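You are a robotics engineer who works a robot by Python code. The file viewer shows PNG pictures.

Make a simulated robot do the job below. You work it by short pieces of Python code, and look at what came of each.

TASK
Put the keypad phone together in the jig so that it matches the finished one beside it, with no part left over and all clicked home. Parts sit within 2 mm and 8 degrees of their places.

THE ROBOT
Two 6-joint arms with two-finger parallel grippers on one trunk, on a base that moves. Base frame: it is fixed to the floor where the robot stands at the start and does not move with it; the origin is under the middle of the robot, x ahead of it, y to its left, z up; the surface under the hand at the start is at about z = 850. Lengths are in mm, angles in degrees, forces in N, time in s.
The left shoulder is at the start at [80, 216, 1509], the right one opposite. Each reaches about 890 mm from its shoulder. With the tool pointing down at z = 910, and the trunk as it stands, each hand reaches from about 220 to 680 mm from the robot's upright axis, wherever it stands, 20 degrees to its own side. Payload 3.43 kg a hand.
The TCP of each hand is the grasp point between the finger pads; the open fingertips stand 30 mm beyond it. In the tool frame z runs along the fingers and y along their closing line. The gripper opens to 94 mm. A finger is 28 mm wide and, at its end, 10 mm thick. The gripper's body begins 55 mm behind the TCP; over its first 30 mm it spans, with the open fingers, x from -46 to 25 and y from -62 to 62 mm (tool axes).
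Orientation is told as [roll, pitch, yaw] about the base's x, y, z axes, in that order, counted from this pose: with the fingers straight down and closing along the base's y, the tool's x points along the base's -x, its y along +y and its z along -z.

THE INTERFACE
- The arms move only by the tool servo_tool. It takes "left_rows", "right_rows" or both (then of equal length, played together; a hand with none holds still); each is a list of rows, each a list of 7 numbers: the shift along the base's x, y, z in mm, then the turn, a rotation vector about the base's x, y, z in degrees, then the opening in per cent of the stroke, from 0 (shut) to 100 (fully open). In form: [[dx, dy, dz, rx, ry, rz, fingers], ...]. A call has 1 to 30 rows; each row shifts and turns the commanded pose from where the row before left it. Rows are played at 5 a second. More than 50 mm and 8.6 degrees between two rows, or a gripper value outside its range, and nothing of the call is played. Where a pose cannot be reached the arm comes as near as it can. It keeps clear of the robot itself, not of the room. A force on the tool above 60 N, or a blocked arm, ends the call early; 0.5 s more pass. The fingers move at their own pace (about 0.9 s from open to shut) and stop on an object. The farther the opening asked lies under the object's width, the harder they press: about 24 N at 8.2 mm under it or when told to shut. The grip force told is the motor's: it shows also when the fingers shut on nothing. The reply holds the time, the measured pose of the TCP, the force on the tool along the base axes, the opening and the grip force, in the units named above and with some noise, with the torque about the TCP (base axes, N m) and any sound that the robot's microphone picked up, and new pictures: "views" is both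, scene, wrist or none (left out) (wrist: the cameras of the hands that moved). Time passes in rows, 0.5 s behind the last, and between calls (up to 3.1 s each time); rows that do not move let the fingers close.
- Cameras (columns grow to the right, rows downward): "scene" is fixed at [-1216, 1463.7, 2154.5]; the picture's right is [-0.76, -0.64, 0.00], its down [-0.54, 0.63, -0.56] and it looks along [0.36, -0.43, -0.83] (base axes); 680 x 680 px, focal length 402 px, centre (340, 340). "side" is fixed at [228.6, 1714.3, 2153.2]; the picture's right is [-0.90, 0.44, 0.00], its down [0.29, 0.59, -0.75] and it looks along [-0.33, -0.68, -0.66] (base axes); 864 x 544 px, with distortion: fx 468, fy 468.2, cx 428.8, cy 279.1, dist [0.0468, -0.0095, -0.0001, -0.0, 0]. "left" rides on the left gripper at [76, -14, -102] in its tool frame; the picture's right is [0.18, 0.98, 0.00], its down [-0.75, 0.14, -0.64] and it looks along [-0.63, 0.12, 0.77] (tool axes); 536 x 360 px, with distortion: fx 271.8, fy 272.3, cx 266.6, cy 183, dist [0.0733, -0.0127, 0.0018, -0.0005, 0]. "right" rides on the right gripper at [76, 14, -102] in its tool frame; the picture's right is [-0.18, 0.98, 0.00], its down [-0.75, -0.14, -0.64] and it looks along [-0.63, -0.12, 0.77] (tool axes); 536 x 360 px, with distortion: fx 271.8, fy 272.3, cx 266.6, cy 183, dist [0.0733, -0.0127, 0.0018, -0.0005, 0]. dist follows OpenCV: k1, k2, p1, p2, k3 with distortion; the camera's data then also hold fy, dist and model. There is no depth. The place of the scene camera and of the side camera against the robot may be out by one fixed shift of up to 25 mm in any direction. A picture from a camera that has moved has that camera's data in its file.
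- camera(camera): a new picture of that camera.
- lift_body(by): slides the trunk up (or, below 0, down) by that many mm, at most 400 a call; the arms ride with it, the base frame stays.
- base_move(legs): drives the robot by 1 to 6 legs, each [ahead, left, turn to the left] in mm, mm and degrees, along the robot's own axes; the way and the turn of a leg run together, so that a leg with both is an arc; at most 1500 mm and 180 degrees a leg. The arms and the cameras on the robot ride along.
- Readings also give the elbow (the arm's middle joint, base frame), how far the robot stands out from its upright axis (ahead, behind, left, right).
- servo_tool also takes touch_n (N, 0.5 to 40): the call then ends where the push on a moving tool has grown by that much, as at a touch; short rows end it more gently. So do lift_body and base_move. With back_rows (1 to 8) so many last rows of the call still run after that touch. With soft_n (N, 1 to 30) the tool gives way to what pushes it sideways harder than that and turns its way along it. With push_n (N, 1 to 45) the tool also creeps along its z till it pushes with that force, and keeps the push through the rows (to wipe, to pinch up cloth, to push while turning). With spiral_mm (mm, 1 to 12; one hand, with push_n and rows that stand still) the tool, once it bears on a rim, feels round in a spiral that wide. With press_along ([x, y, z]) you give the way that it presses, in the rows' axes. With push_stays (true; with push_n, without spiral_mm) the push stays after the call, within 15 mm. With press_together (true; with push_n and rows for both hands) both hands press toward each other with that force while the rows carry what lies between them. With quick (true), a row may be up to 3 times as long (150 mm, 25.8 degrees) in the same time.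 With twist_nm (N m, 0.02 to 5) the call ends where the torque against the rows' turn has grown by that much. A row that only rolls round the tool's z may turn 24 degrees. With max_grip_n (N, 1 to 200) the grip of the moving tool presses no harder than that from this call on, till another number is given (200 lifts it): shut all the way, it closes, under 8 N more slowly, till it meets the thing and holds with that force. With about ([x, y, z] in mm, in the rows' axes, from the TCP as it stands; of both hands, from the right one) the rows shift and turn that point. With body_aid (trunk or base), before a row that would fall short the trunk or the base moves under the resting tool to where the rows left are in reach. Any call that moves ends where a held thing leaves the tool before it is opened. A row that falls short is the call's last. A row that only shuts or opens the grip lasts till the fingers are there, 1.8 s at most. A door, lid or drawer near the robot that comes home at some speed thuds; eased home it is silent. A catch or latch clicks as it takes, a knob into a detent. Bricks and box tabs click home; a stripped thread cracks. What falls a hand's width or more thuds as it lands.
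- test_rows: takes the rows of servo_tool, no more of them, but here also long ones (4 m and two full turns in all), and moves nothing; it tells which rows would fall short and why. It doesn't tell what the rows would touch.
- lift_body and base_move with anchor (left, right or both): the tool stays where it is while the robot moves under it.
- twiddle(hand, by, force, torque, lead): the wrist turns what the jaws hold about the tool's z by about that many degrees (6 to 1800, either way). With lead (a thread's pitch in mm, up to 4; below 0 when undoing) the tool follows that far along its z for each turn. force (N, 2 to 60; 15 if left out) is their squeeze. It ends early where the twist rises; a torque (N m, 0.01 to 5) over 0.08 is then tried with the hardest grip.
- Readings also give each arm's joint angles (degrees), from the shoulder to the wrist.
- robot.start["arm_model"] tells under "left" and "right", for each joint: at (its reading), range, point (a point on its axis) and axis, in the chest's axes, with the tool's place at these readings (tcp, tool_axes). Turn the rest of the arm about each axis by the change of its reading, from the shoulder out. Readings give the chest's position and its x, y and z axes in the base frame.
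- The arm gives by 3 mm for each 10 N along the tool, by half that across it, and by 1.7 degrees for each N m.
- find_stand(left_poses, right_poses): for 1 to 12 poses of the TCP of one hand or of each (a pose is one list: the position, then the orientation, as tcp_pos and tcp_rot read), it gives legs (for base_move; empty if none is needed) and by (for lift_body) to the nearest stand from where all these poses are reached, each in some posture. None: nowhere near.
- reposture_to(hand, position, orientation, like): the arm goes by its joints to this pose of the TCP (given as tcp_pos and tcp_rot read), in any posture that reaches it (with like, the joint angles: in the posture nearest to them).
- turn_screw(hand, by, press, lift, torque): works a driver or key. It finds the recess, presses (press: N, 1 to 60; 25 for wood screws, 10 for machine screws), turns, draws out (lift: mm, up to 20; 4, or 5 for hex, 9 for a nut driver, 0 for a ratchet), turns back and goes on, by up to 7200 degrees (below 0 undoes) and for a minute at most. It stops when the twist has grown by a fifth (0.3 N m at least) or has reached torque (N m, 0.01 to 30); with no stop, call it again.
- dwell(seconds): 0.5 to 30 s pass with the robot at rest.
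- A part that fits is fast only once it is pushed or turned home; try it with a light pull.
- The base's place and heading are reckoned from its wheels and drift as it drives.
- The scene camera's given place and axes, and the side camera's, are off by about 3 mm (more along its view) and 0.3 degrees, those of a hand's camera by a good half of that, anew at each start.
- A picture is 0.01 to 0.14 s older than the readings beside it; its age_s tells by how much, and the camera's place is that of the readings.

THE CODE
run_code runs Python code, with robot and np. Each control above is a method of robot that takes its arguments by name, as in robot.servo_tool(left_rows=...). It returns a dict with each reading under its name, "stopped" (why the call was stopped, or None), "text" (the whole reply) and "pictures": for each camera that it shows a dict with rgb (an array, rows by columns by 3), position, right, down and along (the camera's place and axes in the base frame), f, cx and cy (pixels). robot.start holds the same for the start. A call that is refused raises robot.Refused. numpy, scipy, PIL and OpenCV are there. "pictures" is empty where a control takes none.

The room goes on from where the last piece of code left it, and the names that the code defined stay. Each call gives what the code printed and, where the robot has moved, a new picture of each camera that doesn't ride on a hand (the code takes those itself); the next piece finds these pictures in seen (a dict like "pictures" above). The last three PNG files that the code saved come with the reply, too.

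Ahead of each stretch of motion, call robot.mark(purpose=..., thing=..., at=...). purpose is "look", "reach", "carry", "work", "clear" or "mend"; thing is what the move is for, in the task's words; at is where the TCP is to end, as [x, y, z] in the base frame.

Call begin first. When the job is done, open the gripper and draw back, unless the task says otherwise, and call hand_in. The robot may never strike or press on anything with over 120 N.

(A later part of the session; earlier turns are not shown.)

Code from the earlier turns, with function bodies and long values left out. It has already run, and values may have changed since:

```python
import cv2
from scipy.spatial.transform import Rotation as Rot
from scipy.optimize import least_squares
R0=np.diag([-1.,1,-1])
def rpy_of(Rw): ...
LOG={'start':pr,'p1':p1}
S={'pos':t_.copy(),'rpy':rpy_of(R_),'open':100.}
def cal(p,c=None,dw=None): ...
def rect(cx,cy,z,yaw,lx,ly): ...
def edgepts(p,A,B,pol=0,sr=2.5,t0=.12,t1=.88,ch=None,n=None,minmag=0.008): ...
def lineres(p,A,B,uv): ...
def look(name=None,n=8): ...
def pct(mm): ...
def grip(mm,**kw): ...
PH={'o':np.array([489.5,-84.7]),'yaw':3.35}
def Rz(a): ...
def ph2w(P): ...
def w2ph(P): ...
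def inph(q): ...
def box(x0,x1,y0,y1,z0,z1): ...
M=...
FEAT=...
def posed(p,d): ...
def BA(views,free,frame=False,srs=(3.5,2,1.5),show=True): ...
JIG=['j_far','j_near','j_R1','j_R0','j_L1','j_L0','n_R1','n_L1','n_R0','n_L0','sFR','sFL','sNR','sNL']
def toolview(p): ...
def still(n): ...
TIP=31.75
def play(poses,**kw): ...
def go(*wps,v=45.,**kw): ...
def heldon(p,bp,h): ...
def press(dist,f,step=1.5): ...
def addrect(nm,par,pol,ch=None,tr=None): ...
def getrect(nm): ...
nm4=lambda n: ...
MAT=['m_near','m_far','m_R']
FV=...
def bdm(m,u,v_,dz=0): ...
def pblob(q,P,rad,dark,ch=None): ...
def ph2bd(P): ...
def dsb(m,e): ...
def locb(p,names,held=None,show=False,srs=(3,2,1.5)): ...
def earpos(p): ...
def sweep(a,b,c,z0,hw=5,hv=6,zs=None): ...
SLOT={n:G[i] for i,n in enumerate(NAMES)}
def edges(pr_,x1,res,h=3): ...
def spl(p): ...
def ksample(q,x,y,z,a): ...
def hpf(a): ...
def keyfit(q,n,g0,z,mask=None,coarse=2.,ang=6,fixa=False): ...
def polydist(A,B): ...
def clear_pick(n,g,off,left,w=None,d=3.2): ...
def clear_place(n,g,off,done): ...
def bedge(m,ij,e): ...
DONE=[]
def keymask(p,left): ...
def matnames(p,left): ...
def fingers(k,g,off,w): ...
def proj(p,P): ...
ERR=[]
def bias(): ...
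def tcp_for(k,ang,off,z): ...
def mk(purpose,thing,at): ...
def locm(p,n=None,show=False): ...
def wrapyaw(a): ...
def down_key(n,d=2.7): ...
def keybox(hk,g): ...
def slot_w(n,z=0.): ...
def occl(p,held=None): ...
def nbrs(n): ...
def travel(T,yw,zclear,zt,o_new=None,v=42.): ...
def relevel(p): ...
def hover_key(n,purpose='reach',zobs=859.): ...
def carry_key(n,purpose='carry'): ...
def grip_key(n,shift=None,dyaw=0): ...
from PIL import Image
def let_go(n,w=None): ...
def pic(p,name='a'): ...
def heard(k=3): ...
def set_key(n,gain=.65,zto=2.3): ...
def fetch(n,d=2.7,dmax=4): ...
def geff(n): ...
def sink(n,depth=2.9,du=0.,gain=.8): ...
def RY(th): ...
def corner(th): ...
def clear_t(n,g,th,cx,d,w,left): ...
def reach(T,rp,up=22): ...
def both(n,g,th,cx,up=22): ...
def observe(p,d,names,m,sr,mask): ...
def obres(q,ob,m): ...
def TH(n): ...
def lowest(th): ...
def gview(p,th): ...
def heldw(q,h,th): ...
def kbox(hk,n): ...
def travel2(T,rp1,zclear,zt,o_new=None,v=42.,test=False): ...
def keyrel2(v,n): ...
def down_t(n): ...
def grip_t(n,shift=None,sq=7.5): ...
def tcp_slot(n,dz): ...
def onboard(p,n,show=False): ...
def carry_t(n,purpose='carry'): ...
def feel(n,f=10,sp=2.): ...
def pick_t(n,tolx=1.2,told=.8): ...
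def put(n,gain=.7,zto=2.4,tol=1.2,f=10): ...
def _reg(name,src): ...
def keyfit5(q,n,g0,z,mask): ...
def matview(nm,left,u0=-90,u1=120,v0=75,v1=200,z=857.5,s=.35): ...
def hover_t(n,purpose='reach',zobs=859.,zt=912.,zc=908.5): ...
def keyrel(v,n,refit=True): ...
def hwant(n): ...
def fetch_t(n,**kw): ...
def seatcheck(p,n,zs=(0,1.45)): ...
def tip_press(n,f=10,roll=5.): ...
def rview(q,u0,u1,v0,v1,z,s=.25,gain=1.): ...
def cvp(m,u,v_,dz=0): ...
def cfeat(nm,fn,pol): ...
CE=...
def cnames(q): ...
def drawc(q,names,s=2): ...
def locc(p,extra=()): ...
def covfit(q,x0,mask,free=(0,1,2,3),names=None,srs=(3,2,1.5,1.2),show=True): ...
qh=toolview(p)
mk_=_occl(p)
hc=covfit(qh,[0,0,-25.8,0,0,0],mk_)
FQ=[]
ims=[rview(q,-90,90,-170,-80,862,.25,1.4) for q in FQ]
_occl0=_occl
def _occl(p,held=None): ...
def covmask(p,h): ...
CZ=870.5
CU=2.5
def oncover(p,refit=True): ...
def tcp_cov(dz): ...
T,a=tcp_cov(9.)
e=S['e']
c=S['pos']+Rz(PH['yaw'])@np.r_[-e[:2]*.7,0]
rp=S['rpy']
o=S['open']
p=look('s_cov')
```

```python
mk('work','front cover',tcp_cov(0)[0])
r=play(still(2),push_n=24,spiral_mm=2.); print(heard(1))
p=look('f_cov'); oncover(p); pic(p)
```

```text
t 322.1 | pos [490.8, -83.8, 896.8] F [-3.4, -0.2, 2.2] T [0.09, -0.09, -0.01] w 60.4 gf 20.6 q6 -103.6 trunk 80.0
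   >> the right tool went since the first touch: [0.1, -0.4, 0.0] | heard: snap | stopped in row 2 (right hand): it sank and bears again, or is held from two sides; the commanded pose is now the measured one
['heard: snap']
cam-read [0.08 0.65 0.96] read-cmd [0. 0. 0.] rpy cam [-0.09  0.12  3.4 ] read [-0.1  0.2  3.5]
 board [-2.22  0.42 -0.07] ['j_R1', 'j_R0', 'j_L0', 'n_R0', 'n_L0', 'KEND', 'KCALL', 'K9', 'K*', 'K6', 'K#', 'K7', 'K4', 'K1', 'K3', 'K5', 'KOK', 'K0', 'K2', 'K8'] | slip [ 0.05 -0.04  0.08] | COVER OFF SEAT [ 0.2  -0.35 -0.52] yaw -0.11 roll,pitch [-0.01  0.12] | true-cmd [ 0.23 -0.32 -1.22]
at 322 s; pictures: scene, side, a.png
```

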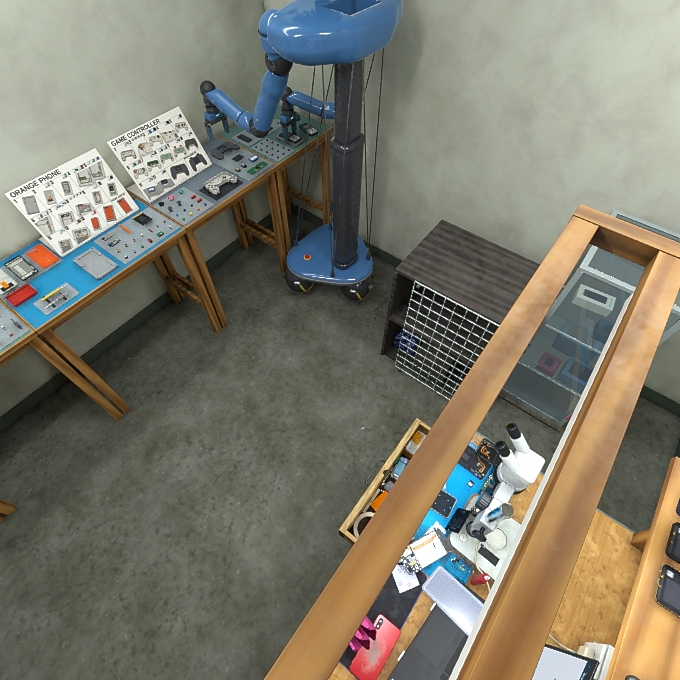

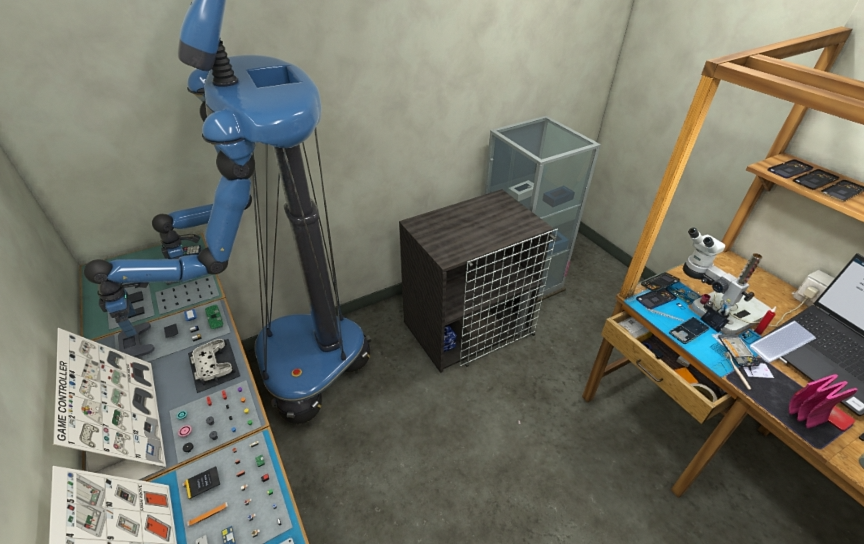

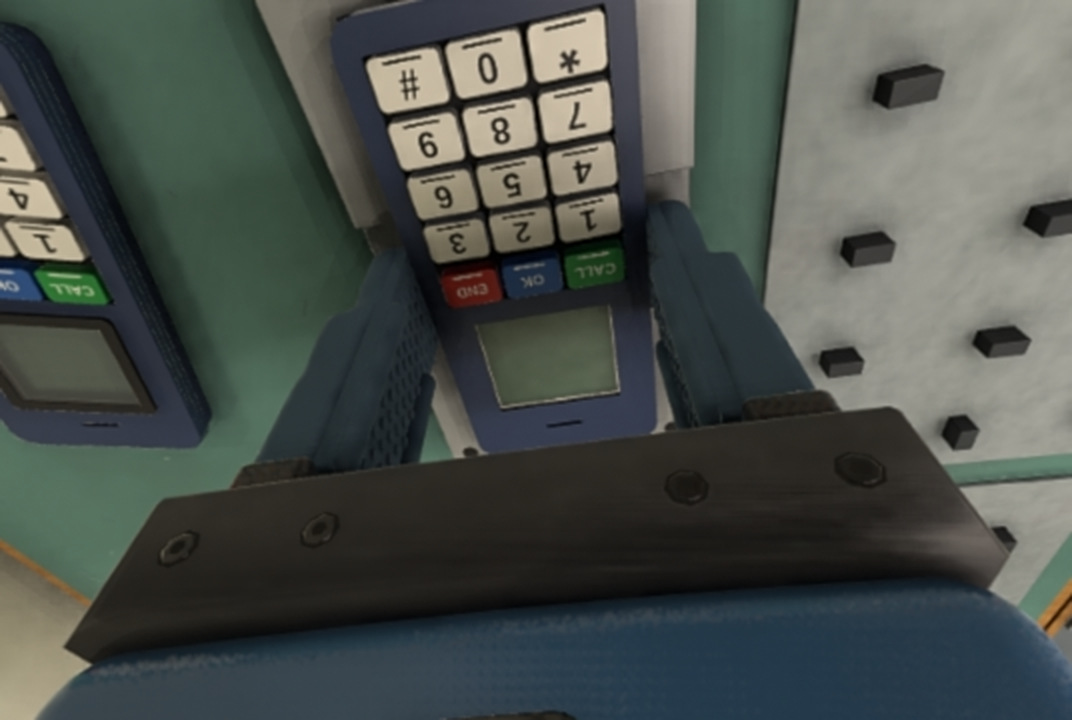

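```python
print(r['text'][r['text'].find('the right tool went'):][:300])
S['cov_pose']=w2ph(heldw(S['v']['q'],S['hc'],0)); print(S['cov_pose'])
# finished phone: pose from its keys over several views
FQ2=FQ+[inph(S['v']['q'])]
from scipy.optimize import least_squares
obs=[]
c0=np.array([-19.5,-142.5]); a0=-13.5
for qi,q in enumerate(FQ2[:6]):
    mk_=_occl(LOG[('c_#','s_#','c_6','s_6','c_8','c_2')[qi]])
    for n in SLOT:
        c=c0+(Rz(a0)@np.r_[SLOT[n],0])[:2]; uv=proj(q,np.r_[c,862])[0]
        if not(14<uv[0]<520 and 10<uv[1]<300) or mk_[int(uv[1]),int(uv[0])]: continue
        k2,s_=keyfit(q,n,[c[0],c[1],a0],862.,mk_,coarse=2.,ang=0)
        if s_>.85: obs.append((qi,n,proj(q,k2[:3])[0]))
def f(x): return np.concatenate([proj(FQ2[qi],np.r_[x[:3]]+Rz(x[3])@np.r_[SLOT[n],0])[0]-uv for qi,n,uv in obs])
r_=least_squares(f,[*c0,862,a0],loss='soft_l1',f_scale=.3); FIN=r_.x; print(len(obs),np.round(FIN,2),np.std(r_.fun))
def finview(q,dz,s=.15,gain=1.7):
    U,V=np.meshgrid(np.arange(-15,72,s),np.arange(38,-38,-s)); P=np.stack([U.ravel(),V.ravel(),np.full(U.size,dz)],1)@Rz(FIN[3]).T+FIN[:3]
    uv=proj(q,P).astype(np.float32); im=np.clip(cv2.remap(q['rgb'],uv[:,0].reshape(U.shape),uv[:,1].reshape(U.shape),cv2.INTER_CUBIC)*gain,0,255).astype(np.uint8).copy()
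    for u in range(-10,72,10): cv2.line(im,(int((u+15)/s),0),(int((u+15)/s),10),(255,255,0)); cv2.putText(im,str(u),(int((u+15)/s)-8,22),0,.4,(255,255,0))
    for v in range(-30,31,10): cv2.line(im,(0,int((38-v)/s)),(10,int((38-v)/s)),(255,255,0)); cv2.putText(im,str(v),(12,int((38-v)/s)+4),0,.4,(255,255,0))
    return im
ims=[finview(FQ2[2],-1.),finview(FQ2[4],-1.),finview(inph(cal(LOG['finr'])),-1.)]
Image.fromarray(np.hstack(ims)).save('/tmp/a.png')
WQ=[inph(posed(v['p'],v['d'])) for v in (FV[2],FV[4])]
for nm in('h_cov','i_cov'):
    p_=LOG[nm]; keep=list(ERR); v=locc(p_); ERR[:]=keep; WQ.append(inph(v['q']))
Image.fromarray(np.vstack([np.hstack([rview(q,208,272,-117,-53,862,.12,1.7) for q in WQ[:2]]),np.hstack([rview(q,208,272,-117,-53,862,.12,1.7) for q in WQ[2:]])])).save('/tmp/b.png')
```

```text
the right tool went since the first touch: [0.1, -0.4, 0.0]
trunk travel left (down, up): [-760.0, 80.0]
robot x, y, heading: [108.7, -0.9, -0.0]
stands out: [594.0, 375.0, 341.0, 308.0]
chest position: [106.5, -1.1, 1426.9]
chest axes: [[1.0, -0.0009, 0.0004], [0.0009, 1.0, 0.0001], [-0.0004, -0.00
[4.81351875e-01 6.74195487e-02 8.69982270e+02]
69 [ -20.72 -142.73  862.77  -14.54] 0.36315351612874225
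[('m_far', -0.02), ('m_R', -0.06), ('cLb', -0.23), ('cRb', -0.09), ('cFb', 0.03), ('ckNb', -0.13), ('ckF+', -0.1), ('cdNb', 0.07), ('cdF+', 0.01)]
 cover in hand [ -1.88   0.36 -36.55  -0.1 ] depth -4.8 true-cmd [ 2.45  0.19 -0.48] rpy [-0.09  0.2   3.42]
[('m_near', -0.12), ('m_far', -0.12), ('m_R', 0.12), ('cLb', -0.07), ('cRb', -0.1), ('ckNb', -0.14), ('ckF+', -0.05), ('cdNb', 0.1), ('cdF+', 0.01)]
 cover in hand [  0.49  -0.09 -25.56  -0.15] depth 6.19 true-cmd [ 1.63  0.28 -1.48] rpy [ 0.37 -0.28  3.47]
at 322 s; pictures: a.png, b.png
```

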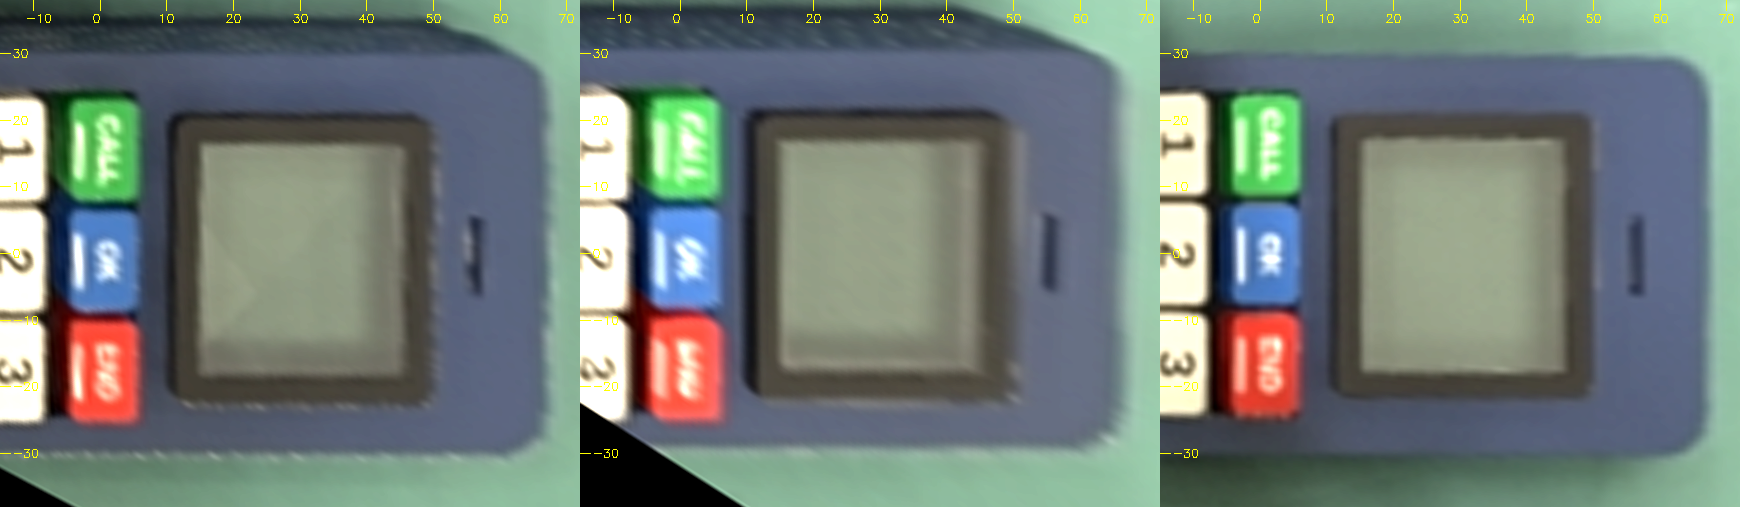

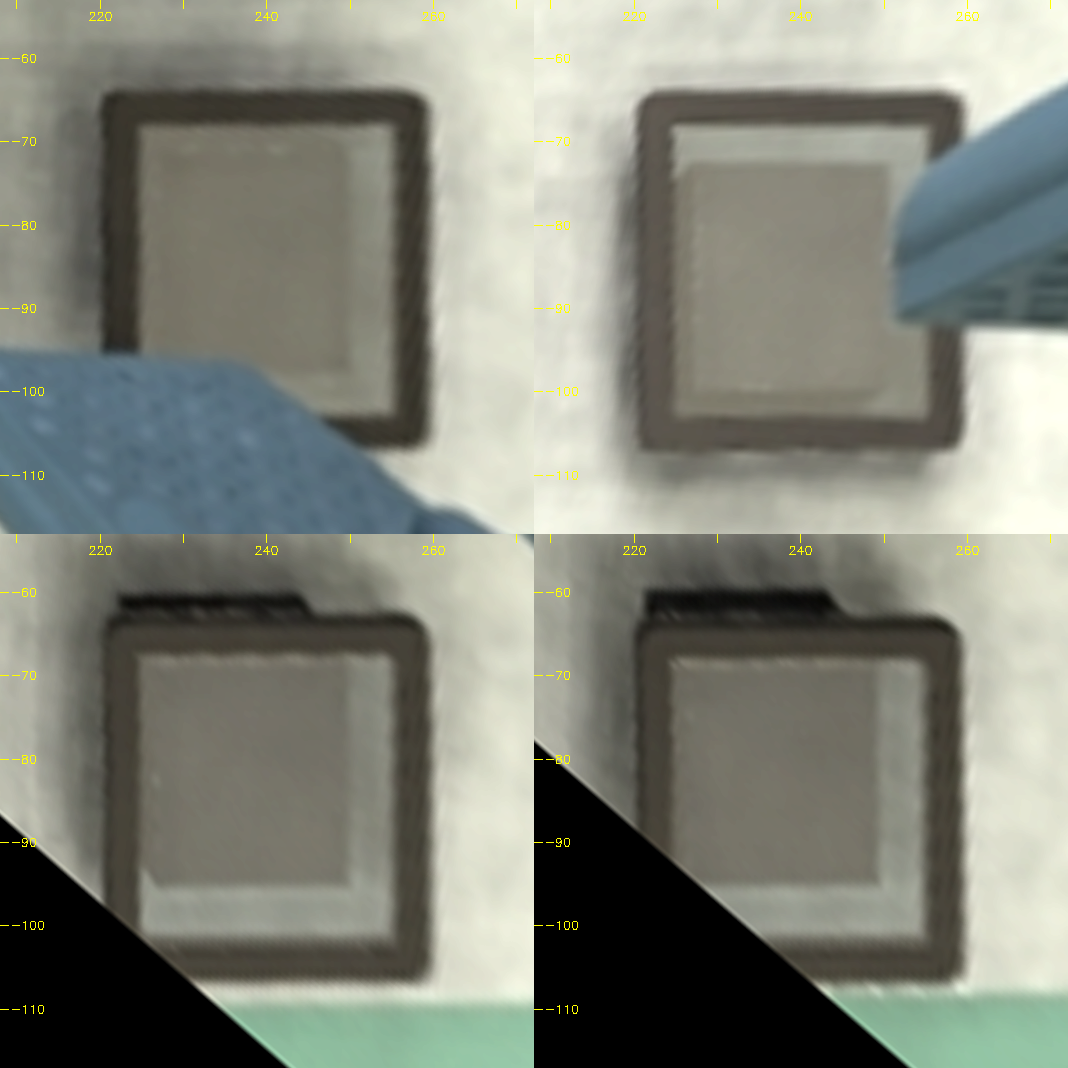

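```python
M.update(wn_x=240.,wn_y=-85.45,wn_z=861.8,wn_a=0.,wn_l=39.,wn_w=42.8,wn_il=30.5,wn_iw=35.)
def wseg(m,k,x=None):
    x=[m['wn_x'],m['wn_y'],m['wn_z'],m['wn_a']] if x is None else x
    C=rect(*x[:4],*((m['wn_l'],m['wn_w']) if k[1]=='o' else (m['wn_il'],m['wn_iw']))); e=int(k[2]); A,B=C[e],C[(e+1)%4]
    return np.array([A+(B-A)*.13,A+(B-A)*.87])
for e in range(4):
    FEAT['wo%d'%e]=((lambda m,k='wo%d'%e: wseg(m,k)),-1,None); FEAT['wi%d'%e]=((lambda m,k='wi%d'%e: wseg(m,k)),1,None)
def wnames(q,x=None,tol=.12):
    out=[]; cp=q['position']
    for e in range(4):
        for k,sg in(('wo%d'%e,1),('wi%d'%e,-1)):
            A,B=wseg(M,k,x); nrm=np.cross(B-A,[0,0,1]); nrm/=np.linalg.norm(nrm); s_=sg*(cp-A)@nrm/(cp[2]-A[2])
            if s_<tol: out.append(k)
    return out
dn=list(DONE); DONE.clear(); V3=[]
for v in (FV[2],FV[4]): V3.append(dict(p=v['p'],d=v['d'].copy(),names=[n for n in v['names'] if n[:3] not in('cko','win')]+(cnames(inph(posed(v['p'],v['d']))) if v is FV[2] else [])+wnames(inph(posed(v['p'],v['d'])))))
for nm in('h_cov','g_cov'):
    q=inph(cal(LOG[nm])); V3.append(dict(p=LOG[nm],names=MAT+cnames(q)+wnames(q)))
V3.append(dict(p=FV[3]['p'],d=FV[3]['d'].copy(),names=[n for n in FV[3]['names'] if n[:3] not in('cko','win')]+wnames(inph(posed(FV[3]['p'],FV[3]['d'])))))
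fr=['wn_x','wn_y','wn_z','wn_a','wn_l','wn_w','wn_il','wn_iw']
BA(V3,[],srs=(3,2),show=False); BA(V3,fr,srs=(2,1.5,1.2),show=False); DONE[:]=dn; print({k:round(M[k],2) for k in fr})
for v in V3:
    q=inph(posed(v['p'],v['d'])); print(np.round(v['d'],2),[(nm,round(float(np.median(lineres(q,*FEAT[nm][0](M),uv))),2)) for nm,uv in v['ob'] if nm[0]=='w'])
# the same outline on the finished phone
def winfit(qs,x0,masks,free=(0,1,2,3),srs=(3,2,1.5),only=None,opol=-1):
    x0=np.array(x0,float); fr=list(free)
    for sr in srs:
        ob=[]
        for q,mask in zip(qs,masks):
            for k in wnames(q,x0):
                if only and k[1]!=only: continue
                uv=edgepts(q,*wseg(M,k,x0),opol if k[1]=='o' else 1,sr,0,1)
                if len(uv): uv=uv[[3<u<532 and 3<v_<356 and not mask[int(round(v_)),int(round(u))] for u,v_ in uv]]
                if len(uv)>=4: ob.append((q,k,uv))
        def f(y):
            x=x0.copy(); x[fr]=y
            return np.concatenate([lineres(q,*wseg(M,k,x),uv)/np.sqrt(len(uv))*3 for q,k,uv in ob]+[.01*(y-x0[fr])])
        x0[fr]=least_squares(f,x0[fr],loss='soft_l1',f_scale=.3).x
    print(np.round(x0,2),[(k,round(float(np.median(lineres(q,*wseg(M,k,x0),uv))),2)) for q,k,uv in ob][:10]); return x0
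nms=('c_#','s_#','c_6','s_6','c_8','c_2')
xw=winfit(FQ2[:6],np.r_[FIN[:3]+Rz(FIN[3])@[30.3,0,-.8],FIN[3]],[_occl0(LOG[n]) for n in nms]); print('window on finished phone',np.round((xw[:3]-FIN[:3])@Rz(FIN[3]),2),round(xw[3]-FIN[3],2))
for q,n in zip(FQ2[2:6],nms[2:]):
    xc=covfit(q,np.r_[FIN[:3]+Rz(FIN[3])@[2.5,0,-2],FIN[3],0,0],_occl0(LOG[n]),(2,),names=['cL','cR','cF'],srs=(2,1.5)); print(' cover top below key tops',round(FIN[2]-xc[2],2))
```

```text
{'wn_x': 240.24, 'wn_y': -85.46, 'wn_z': 861.54, 'wn_a': 0.1, 'wn_l': 39.29, 'wn_w': 43.58, 'wn_il': 30.67, 'wn_iw': 34.91}
[ 0.26 -0.15 -0.09  0.02 -0.03  0.08] [('wo1', 0.05), ('wi2', -0.13), ('wi3', 0.0)]
[ 0.28 -0.63  0.71  0.   -0.06 -0.02] [('wi0', -0.03), ('wo1', -0.06), ('wo2', -0.07), ('wi3', -0.09)]
[ 0.46 -0.24  0.18 -0.04 -0.03  0.  ] [('wo0', 0.08), ('wo1', 0.13), ('wi2', 0.09), ('wi3', 0.03)]
[-0.02  0.96 -0.09 -0.2  -0.03  0.01] [('wo0', -0.04), ('wo1', 0.05), ('wi2', 0.13), ('wi3', 0.04)]
[-0.51 -1.34 -0.21  0.01  0.07  0.07] [('wo1', -0.13), ('wo2', 0.0)]
[   9.04 -151.6   861.06  -14.92] [('wo0', 0.1), ('wi2', -0.24), ('wi3', -0.44), ('wo0', -0.59), ('wi2', 0.37), ('wi3', -0.13), ('wo0', 0.17), ('wo1', -0.18), ('wi2', -0.37), ('wi3', 0.22)]
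window on finished phone [31.03 -1.11 -1.71] -0.38
[ -18.3  -143.36  861.21  -14.54    0.      0.  ] [('cL', -0.78), ('cR', -0.46), ('cF', -0.69)]
 cover top below key tops 1.56
[ -18.3  -143.36  860.82  -14.54    0.      0.  ] [('cL', -0.85), ('cR', -0.47), ('cF', -0.51)]
 cover top below key tops 1.95
[ -18.3  -143.36  860.24  -14.54    0.      0.  ] [('cL', -0.95), ('cR', -0.38), ('cF', -0.45)]
 cover top below key tops 2.52
[ -18.3  -143.36  860.19  -14.54    0.      0.  ] [('cL', -0.77), ('cR', -0.52), ('cF', -0.34)]
 cover top below key tops 2.58
at 322 s; pictures: none, as the robot has not moved
```

```python
S['pos']=S['v']['q']['T'].copy(); S['rpy']=np.array([0,.12,3.42])
mk('clear','front cover',S['pos']+[0,0,14]); play([(S['pos'],S['rpy'],pct(67))])
def wpos(): return np.array([M['wn_x'],M['wn_y'],M['wn_z']])
def locw(p):
    dn=list(DONE); DONE.clear()
    v=dict(p=p,names=MAT+wnames(inph(cal(p)))); BA([v],[],srs=(4,3,2,1.5),show=False); DONE[:]=dn; q=v['q']=posed(p,v['d']); S['v']=v
    e=q['T']-p['cmd']; ERR.append(e); yaw=rpy_of(q['TR'])[2]; h=(ph2w(wpos())-q['T'])@Rz(yaw); S['h']=np.r_[h,M['wn_a']+PH['yaw']-yaw]
    qi=inph(q); print([(nm,round(float(np.median(lineres(qi,*FEAT[nm][0](M),uv))),2)) for nm,uv in v['ob'] if nm in FEAT])
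    print(' window in hand',np.round(S['h'],2),'depth',round(TIP+h[2],2),'true-cmd',np.round(e,2),'rpy',np.round(rpy_of(q['TR']),2)); return v
ERR.clear(); Tg=ph2w(wpos()+[0,0,TIP-1.7]); mk('reach','window',Tg)
travel2(Tg+[0,0,5.5]-[.7,0,0],[0,0,PH['yaw']+M['wn_a']],909.,913.,pct(51)); print(heard(2))
p=look('h_win'); locw(p); relevel(p); pic(p)
```

```text
t 322.9 | pos [490.8, -83.3, 895.1] F [-0.2, -0.3, 0.1] T [0.0, 0.01, 0.03] w 67.1 gf 0.1 q6 -103.3 trunk 80.0
t 325.6 | pos [527.1, -237.9, 906.4] F [0.4, 0.6, 0.6] T [-0.01, -0.04, -0.01] w 51.7 gf 0.1 q6 -105.3 trunk 80.0
[]
cam-read [-0.79 -0.5   0.97] read-cmd [-207.86  -82.17    9.31] rpy cam [-0.1   0.12  3.45] read [-0.1  0.2  3.5]
[('m_near', 0.01)]
 window in hand [ 2.1297e+02  6.9520e+01 -4.5030e+01  2.0000e-02] depth -13.28 true-cmd [-207.72  -82.16    9.48] rpy [-0.09  0.1   3.44]
at 326 s; pictures: scene, side, a.png
```

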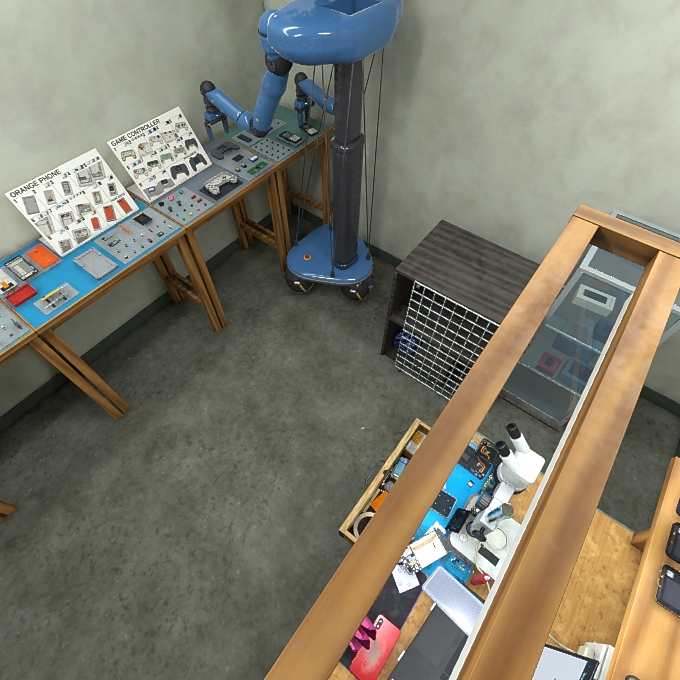

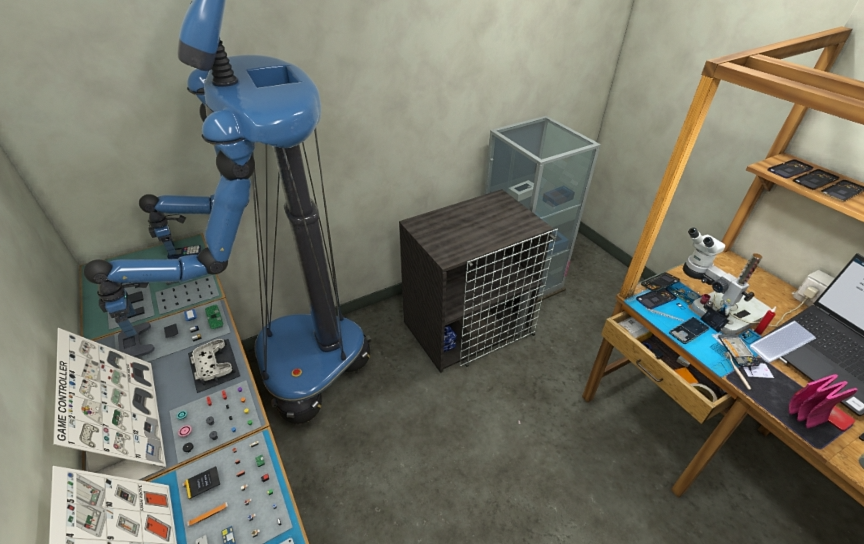

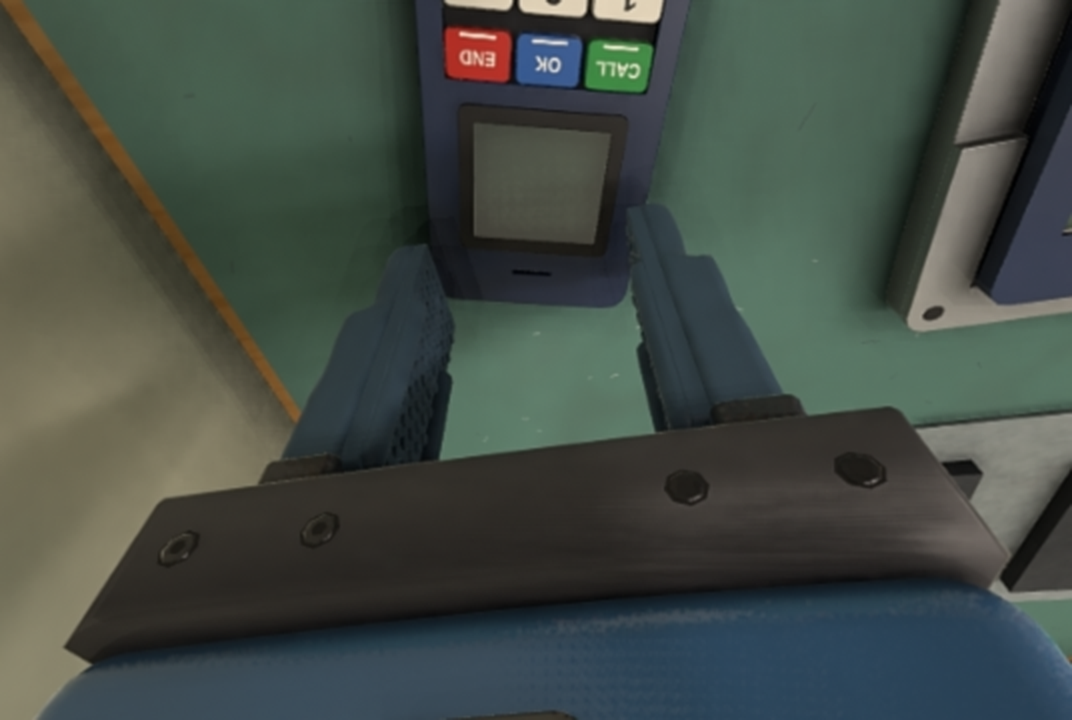

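```python
S['pos']=np.array(S['r']['right_tcp_pos'],float); S['rpy']=np.array([-.1,.15,3.47]); ERR.clear()
mk('reach','window',Tg); T=Tg+[0,0,5.5]-[.7,0,0]; rp=[0,0,PH['yaw']+M['wn_a']]; o=S['open']
r=go((np.r_[T[:2]-[14,5],907.],rp,o),(T+[0,0,3.],rp,o),(T,rp,o),v=42); print(heard(1))
p=look('h_win'); locw(p); relevel(p); pic(p)
```

```text
t 327.7 | pos [735.3, -155.8, 897.1] F [0.1, -0.2, -0.6] T [-0.03, -0.01, 0.01] w 51.7 gf 0.1 q6 -88.3 trunk 80.0
[]
cam-read [-1.9  -0.73  0.72] read-cmd [ 0.34 -0.07  0.01] rpy cam [-0.16  0.17  3.28] read [-0.1  0.2  3.5]
[('m_far', -0.05), ('m_R', 0.01), ('wo0', -0.1), ('wo1', 0.08), ('wo2', -0.44), ('wi2', 0.33), ('wi3', 0.02)]
 window in hand [ 5.900e-01  3.000e-02 -3.642e+01  1.500e-01] depth -4.67 true-cmd [ 0.11 -0.07  0.87] rpy [-0.18  0.15  3.31]
at 328 s; pictures: scene, side, a.png
```

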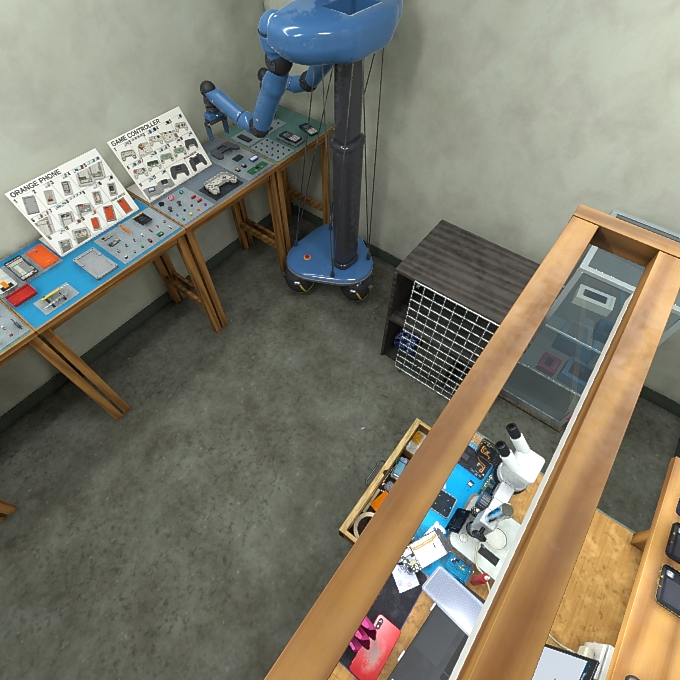

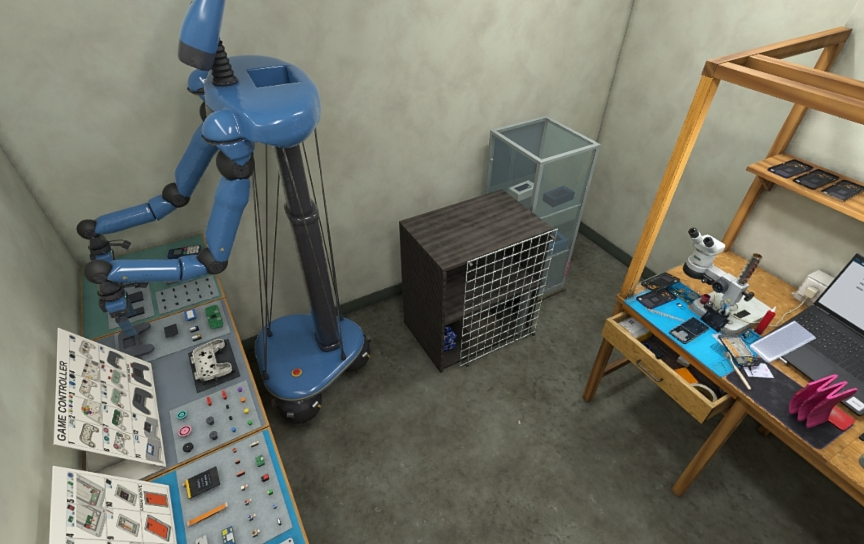

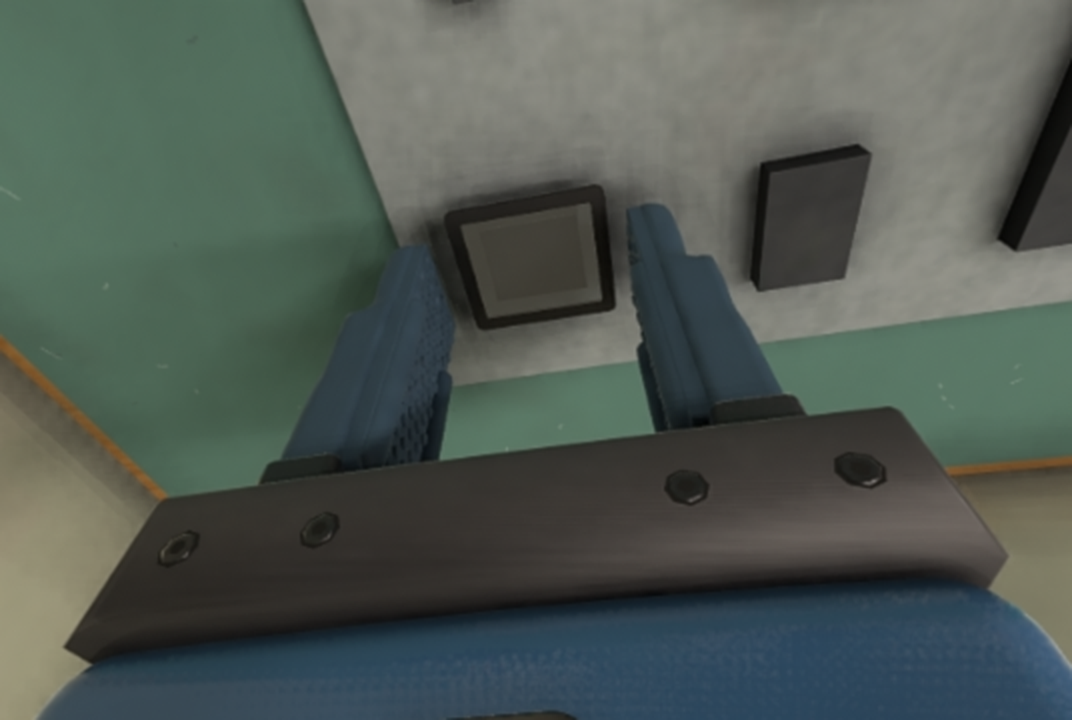

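```python
c=S['pos']+Rz(S['rpy'][2])@np.array([.4,0,0]); rp=S['rpy']; o=S['open']
r=play([(c-[0,0,6.1*f_],rp,o) for f_ in (.2,.6,.9,1.)],touch_n=3.)
p=look('g_win'); locw(p)
dn=list(DONE); DONE.clear()
V4=V3+[dict(p=LOG[nm],names=MAT+[k for k in wnames(inph(cal(LOG[nm])),tol=.0)]) for nm in('h_win','g_win')]
BA(V4,[],srs=(3,2),show=False); BA(V4,fr,srs=(2,1.5,1.2),show=False); DONE[:]=dn; print({k:round(M[k],2) for k in fr})
for v in V4[-2:]:
    q=posed(v['p'],v['d']); print(np.round(v['d'],2),'depth',round(TIP+M['wn_z']-q['T'][2],2),[(nm,round(float(np.median(lineres(inph(q),*FEAT[nm][0](M),uv))),2)) for nm,uv in v['ob']])
pic(p)
```

```text
t 328.8 | pos [735.4, -154.5, 891.9] F [0.3, -0.6, 0.3] T [0.01, 0.0, 0.01] w 51.7 gf 0.0 q6 -87.0 trunk 80.0
cam-read [ 0.35 -1.33  0.38] read-cmd [0.04 1.2  0.91] rpy cam [-0.12  0.04  3.44] read [-0.1  0.2  3.5]
[('m_far', -0.05), ('m_R', 0.04), ('wo0', -0.05), ('wo1', 0.09), ('wo2', -0.3), ('wi2', 0.31), ('wi3', 0.04)]
 window in hand [  0.24   0.05 -30.33   0.04] depth 1.42 true-cmd [ 0.07 -0.09  0.88] rpy [-0.11  0.02  3.41]
{'wn_x': 240.21, 'wn_y': -85.44, 'wn_z': 861.64, 'wn_a': 0.06, 'wn_l': 39.31, 'wn_w': 43.33, 'wn_il': 30.71, 'wn_iw': 35.02}
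[-0.26  0.11  0.97 -0.02 -0.    0.04] depth -4.67 [('m_far', -0.03), ('m_R', -0.04), ('wo0', -0.04), ('wo1', 0.04), ('wo2', -0.09), ('wi3', 0.01)]
[ 0.01 -1.19  0.05 -0.   -0.01 -0.01] depth 1.45 [('m_far', -0.03), ('m_R', -0.03), ('wo0', 0.0), ('wo1', 0.05), ('wo2', 0.05), ('wi3', 0.03)]
at 329 s; pictures: scene, side, a.png
```

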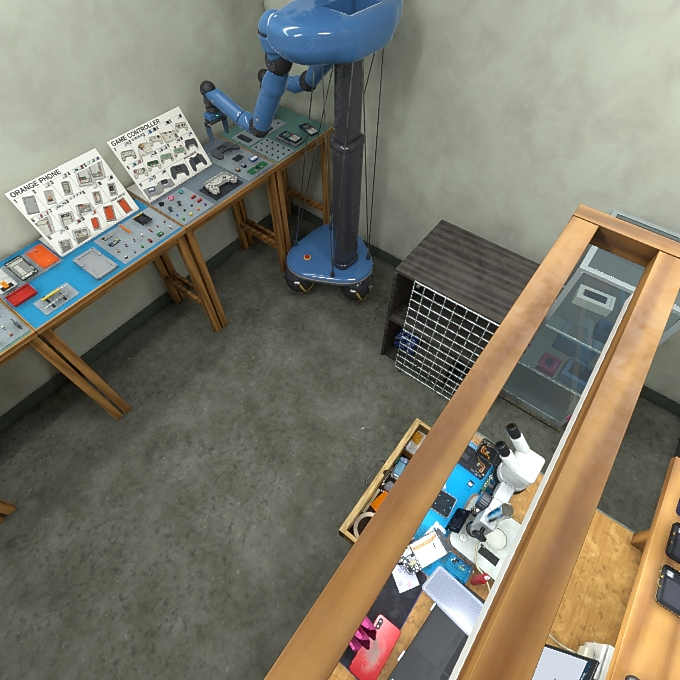

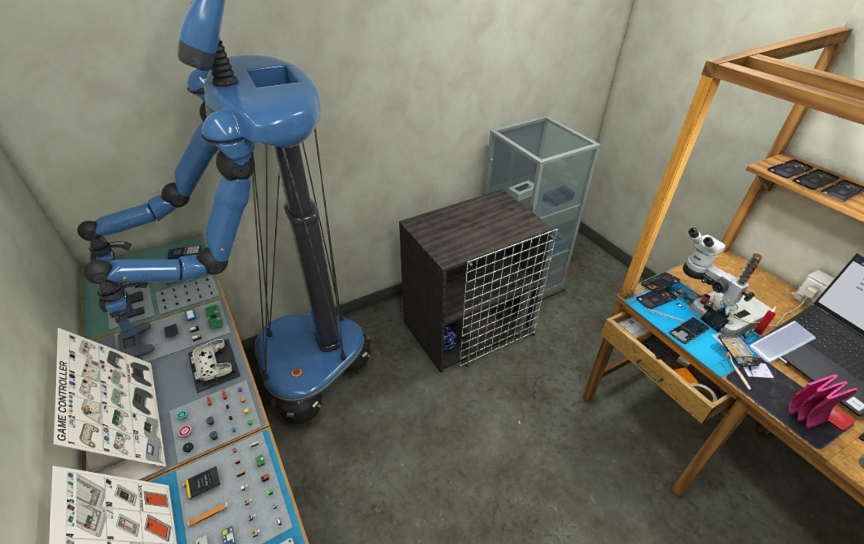

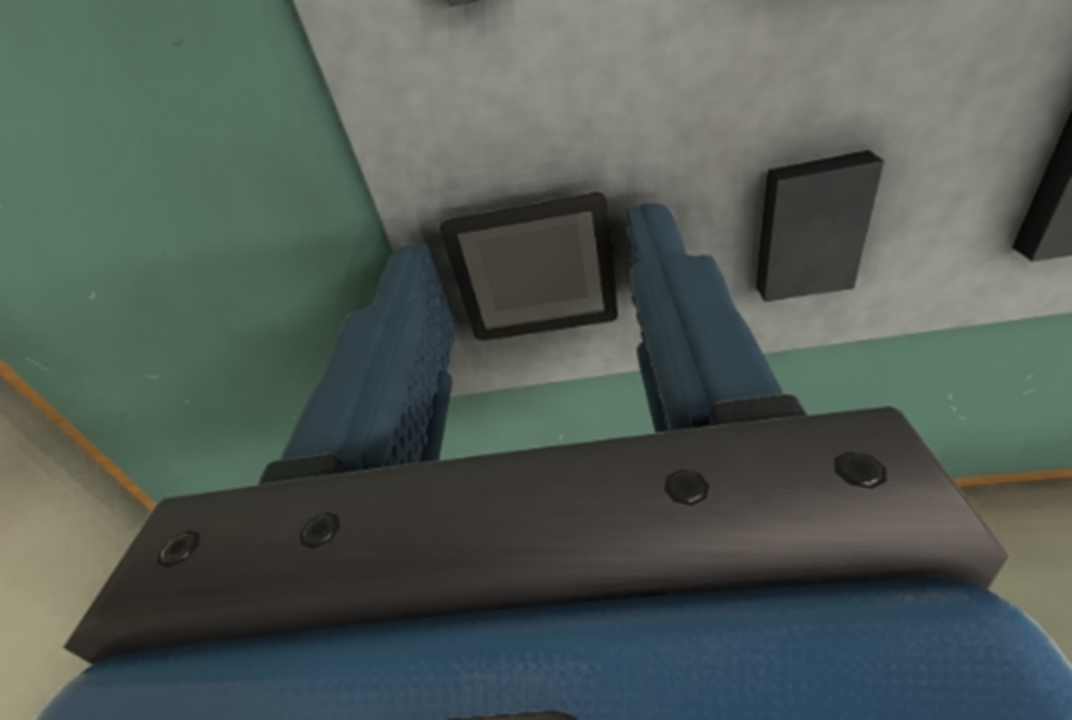

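```python
grip(37.); p=look('i_win')
hw=winfit([toolview(p)],[.2,0,-30.3,0],[_occl0(p)],(0,1,3),only='i'); winfit([toolview(p)],[.2,0,-30.3,0],[_occl0(p)],(0,1,3)); winfit([toolview(LOG['g_win'])],[.2,0,-30.3,0],[_occl0(LOG['g_win'])],(0,1,3))
pic(p)
```

```text
t 329.8 | pos [734.7, -155.5, 891.8] F [-0.7, 0.6, -0.3] T [0.0, -0.02, 0.04] w 42.2 gf 14.3 q6 -87.1 trunk 80.0
cam-read [ 1.71 -0.75  0.17] read-cmd [-0.66  0.2   0.81] rpy cam [-0.1   0.12  3.48] read [-0.1  0.2  3.5]
[  1.09   0.14 -30.3    0.05] [('wi2', 0.01), ('wi3', -0.0)]
[  1.18   0.14 -30.3    0.17] [('wo1', 0.19), ('wi2', 0.0), ('wi3', 0.16)]
[  0.25   0.11 -30.3   -0.08] [('wo0', 0.11), ('wo1', 0.05), ('wo2', -0.07), ('wi2', 0.23), ('wi3', 0.06)]
at 330 s; pictures: scene, side, a.png
```

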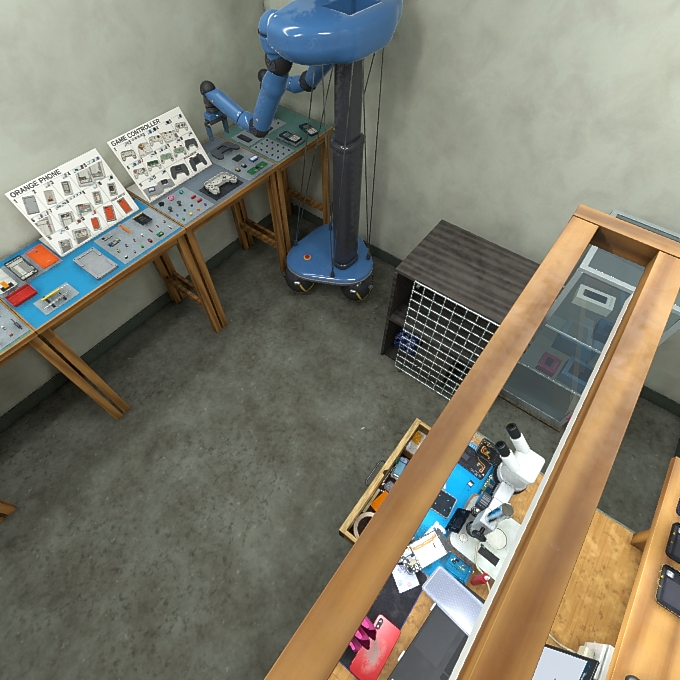

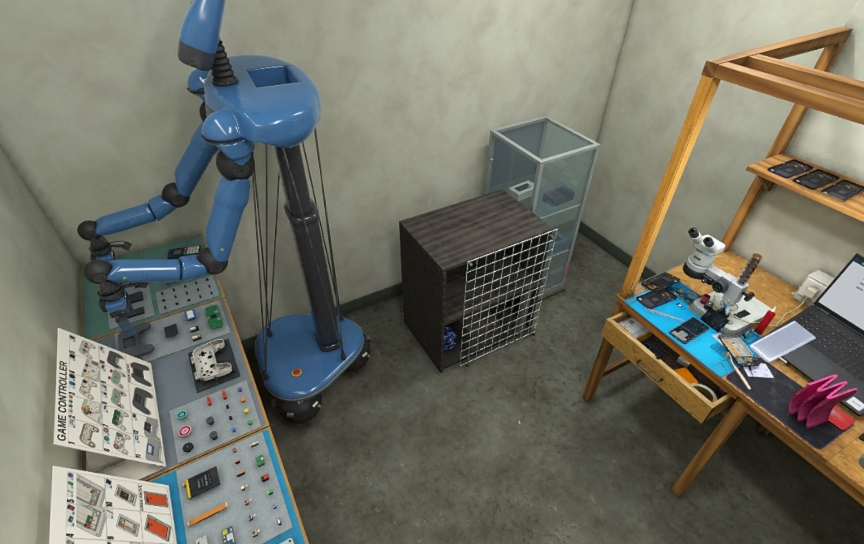

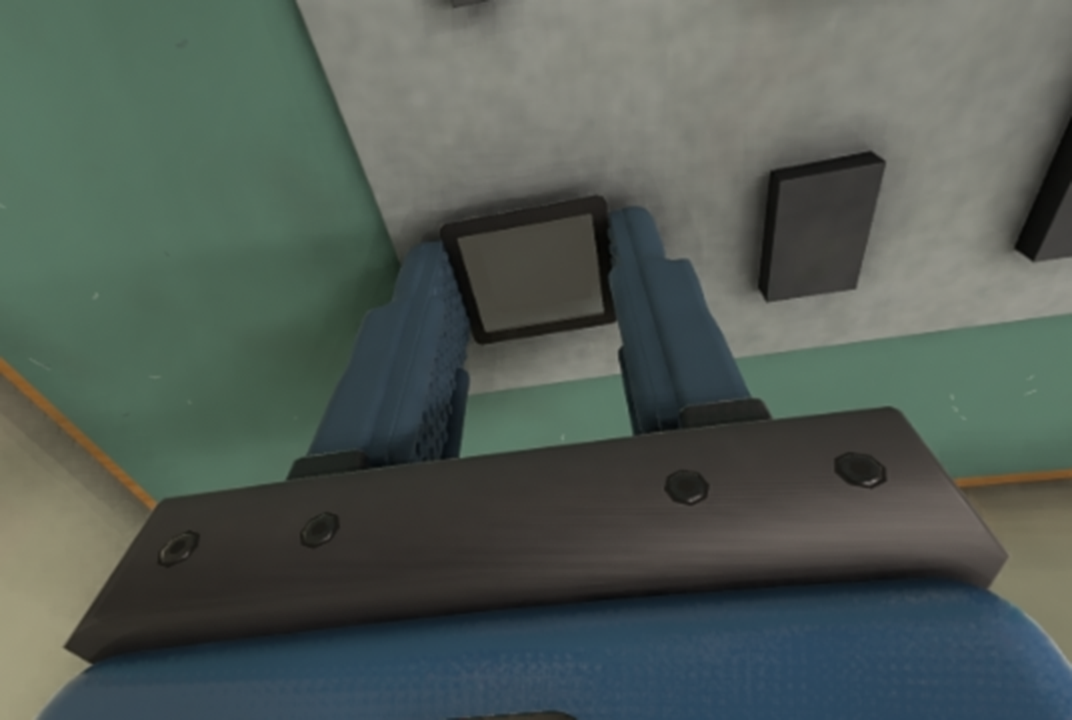

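```python
S['hw']=np.array([1.15,.1,-30.3,0.]); WZ=871.2; WU=np.array([30.35,-.15])
def tcp_win(dz):
    a=PH['yaw']+M['ba']-S['hw'][3]; P=bdm(M,*WU); P[2]=WZ+dz
    return ph2w(P)-Rz(a)@S['hw'][:3],a
def onwin(p):
    h=S['hw']; h2=winfit([toolview(p)],h,[_occl0(p)],(0,1,3),only='i',srs=(2,1.5))
    p['heldbox']=box(h[0]-20,h[0]+20,-22,22,h[2]-3,h[2])@R0
    v=dict(p=p,names=JIG+['K'+m for m in DONE],held=p['heldbox']); BA([v],[],srs=(3,2),show=False); BA([v],['bx','by','ba'],srs=(1.5,1.5),show=False); q=v['q']=posed(p,v['d']); S['v']=v
    P=w2ph(heldw(q,h,0)); e=ph2bd(P)-np.r_[WU,0]; e[2]=P[2]-WZ; rp=rpy_of(q['TR']); ey=rp[2]+h[3]-PH['yaw']-M['ba']
    print(' board',np.round([M['bx'],M['by'],M['ba']],2),[a for a,_ in v['ob']],'| slip',np.round((h2-h)[[0,1,3]],2),'| WINDOW OFF SEAT',np.round(e,2),'yaw',round(ey,2),'roll,pitch',np.round(rp[:2],2),'| true-cmd',np.round(q['T']-p['cmd'],2))
    S['e']=e; S['ey']=ey; return q['T']-p['cmd']
T,a=tcp_win(6.); mk('carry','window',tcp_win(0)[0]); S['rpy']=np.array([-.1,.15,3.48])
travel2(T-np.array([0,0,.3]),[0,0,a],902.,914.,v=40); print(heard(1))
p=look('c_win'); ERR.clear(); ERR.append(onwin(p)); pic(p)
```

```text
t 332.7 | pos [516.1, -81.1, 909.9] F [0.6, 0.3, 0.4] T [-0.03, 0.01, -0.04] w 42.2 gf 13.5 q6 -105.4 trunk 80.0
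[]
cam-read [0.06 0.28 1.  ] read-cmd [-1.67  1.65  2.7 ] rpy cam [0.   0.08 3.44] read [0.  0.1 3.5]
[  1.08   0.17 -30.3    0.07] [('wi2', 0.02), ('wi3', 0.01)]
 board [-2.38  0.47 -0.07] ['j_far', 'j_R1', 'j_R0', 'j_L1', 'j_L0', 'n_R1', 'n_L1', 'n_R0', 'n_L0', 'KEND', 'KCALL', 'K6', 'K4', 'K1', 'K3', 'K5', 'KOK', 'K2'] | slip [-0.07  0.07  0.07] | WINDOW OFF SEAT [-1.21  1.76  6.73] yaw 0.08 roll,pitch [0.04 0.06] | true-cmd [-1.44  1.7   1.03]
at 333 s; pictures: scene, side, a.png
```

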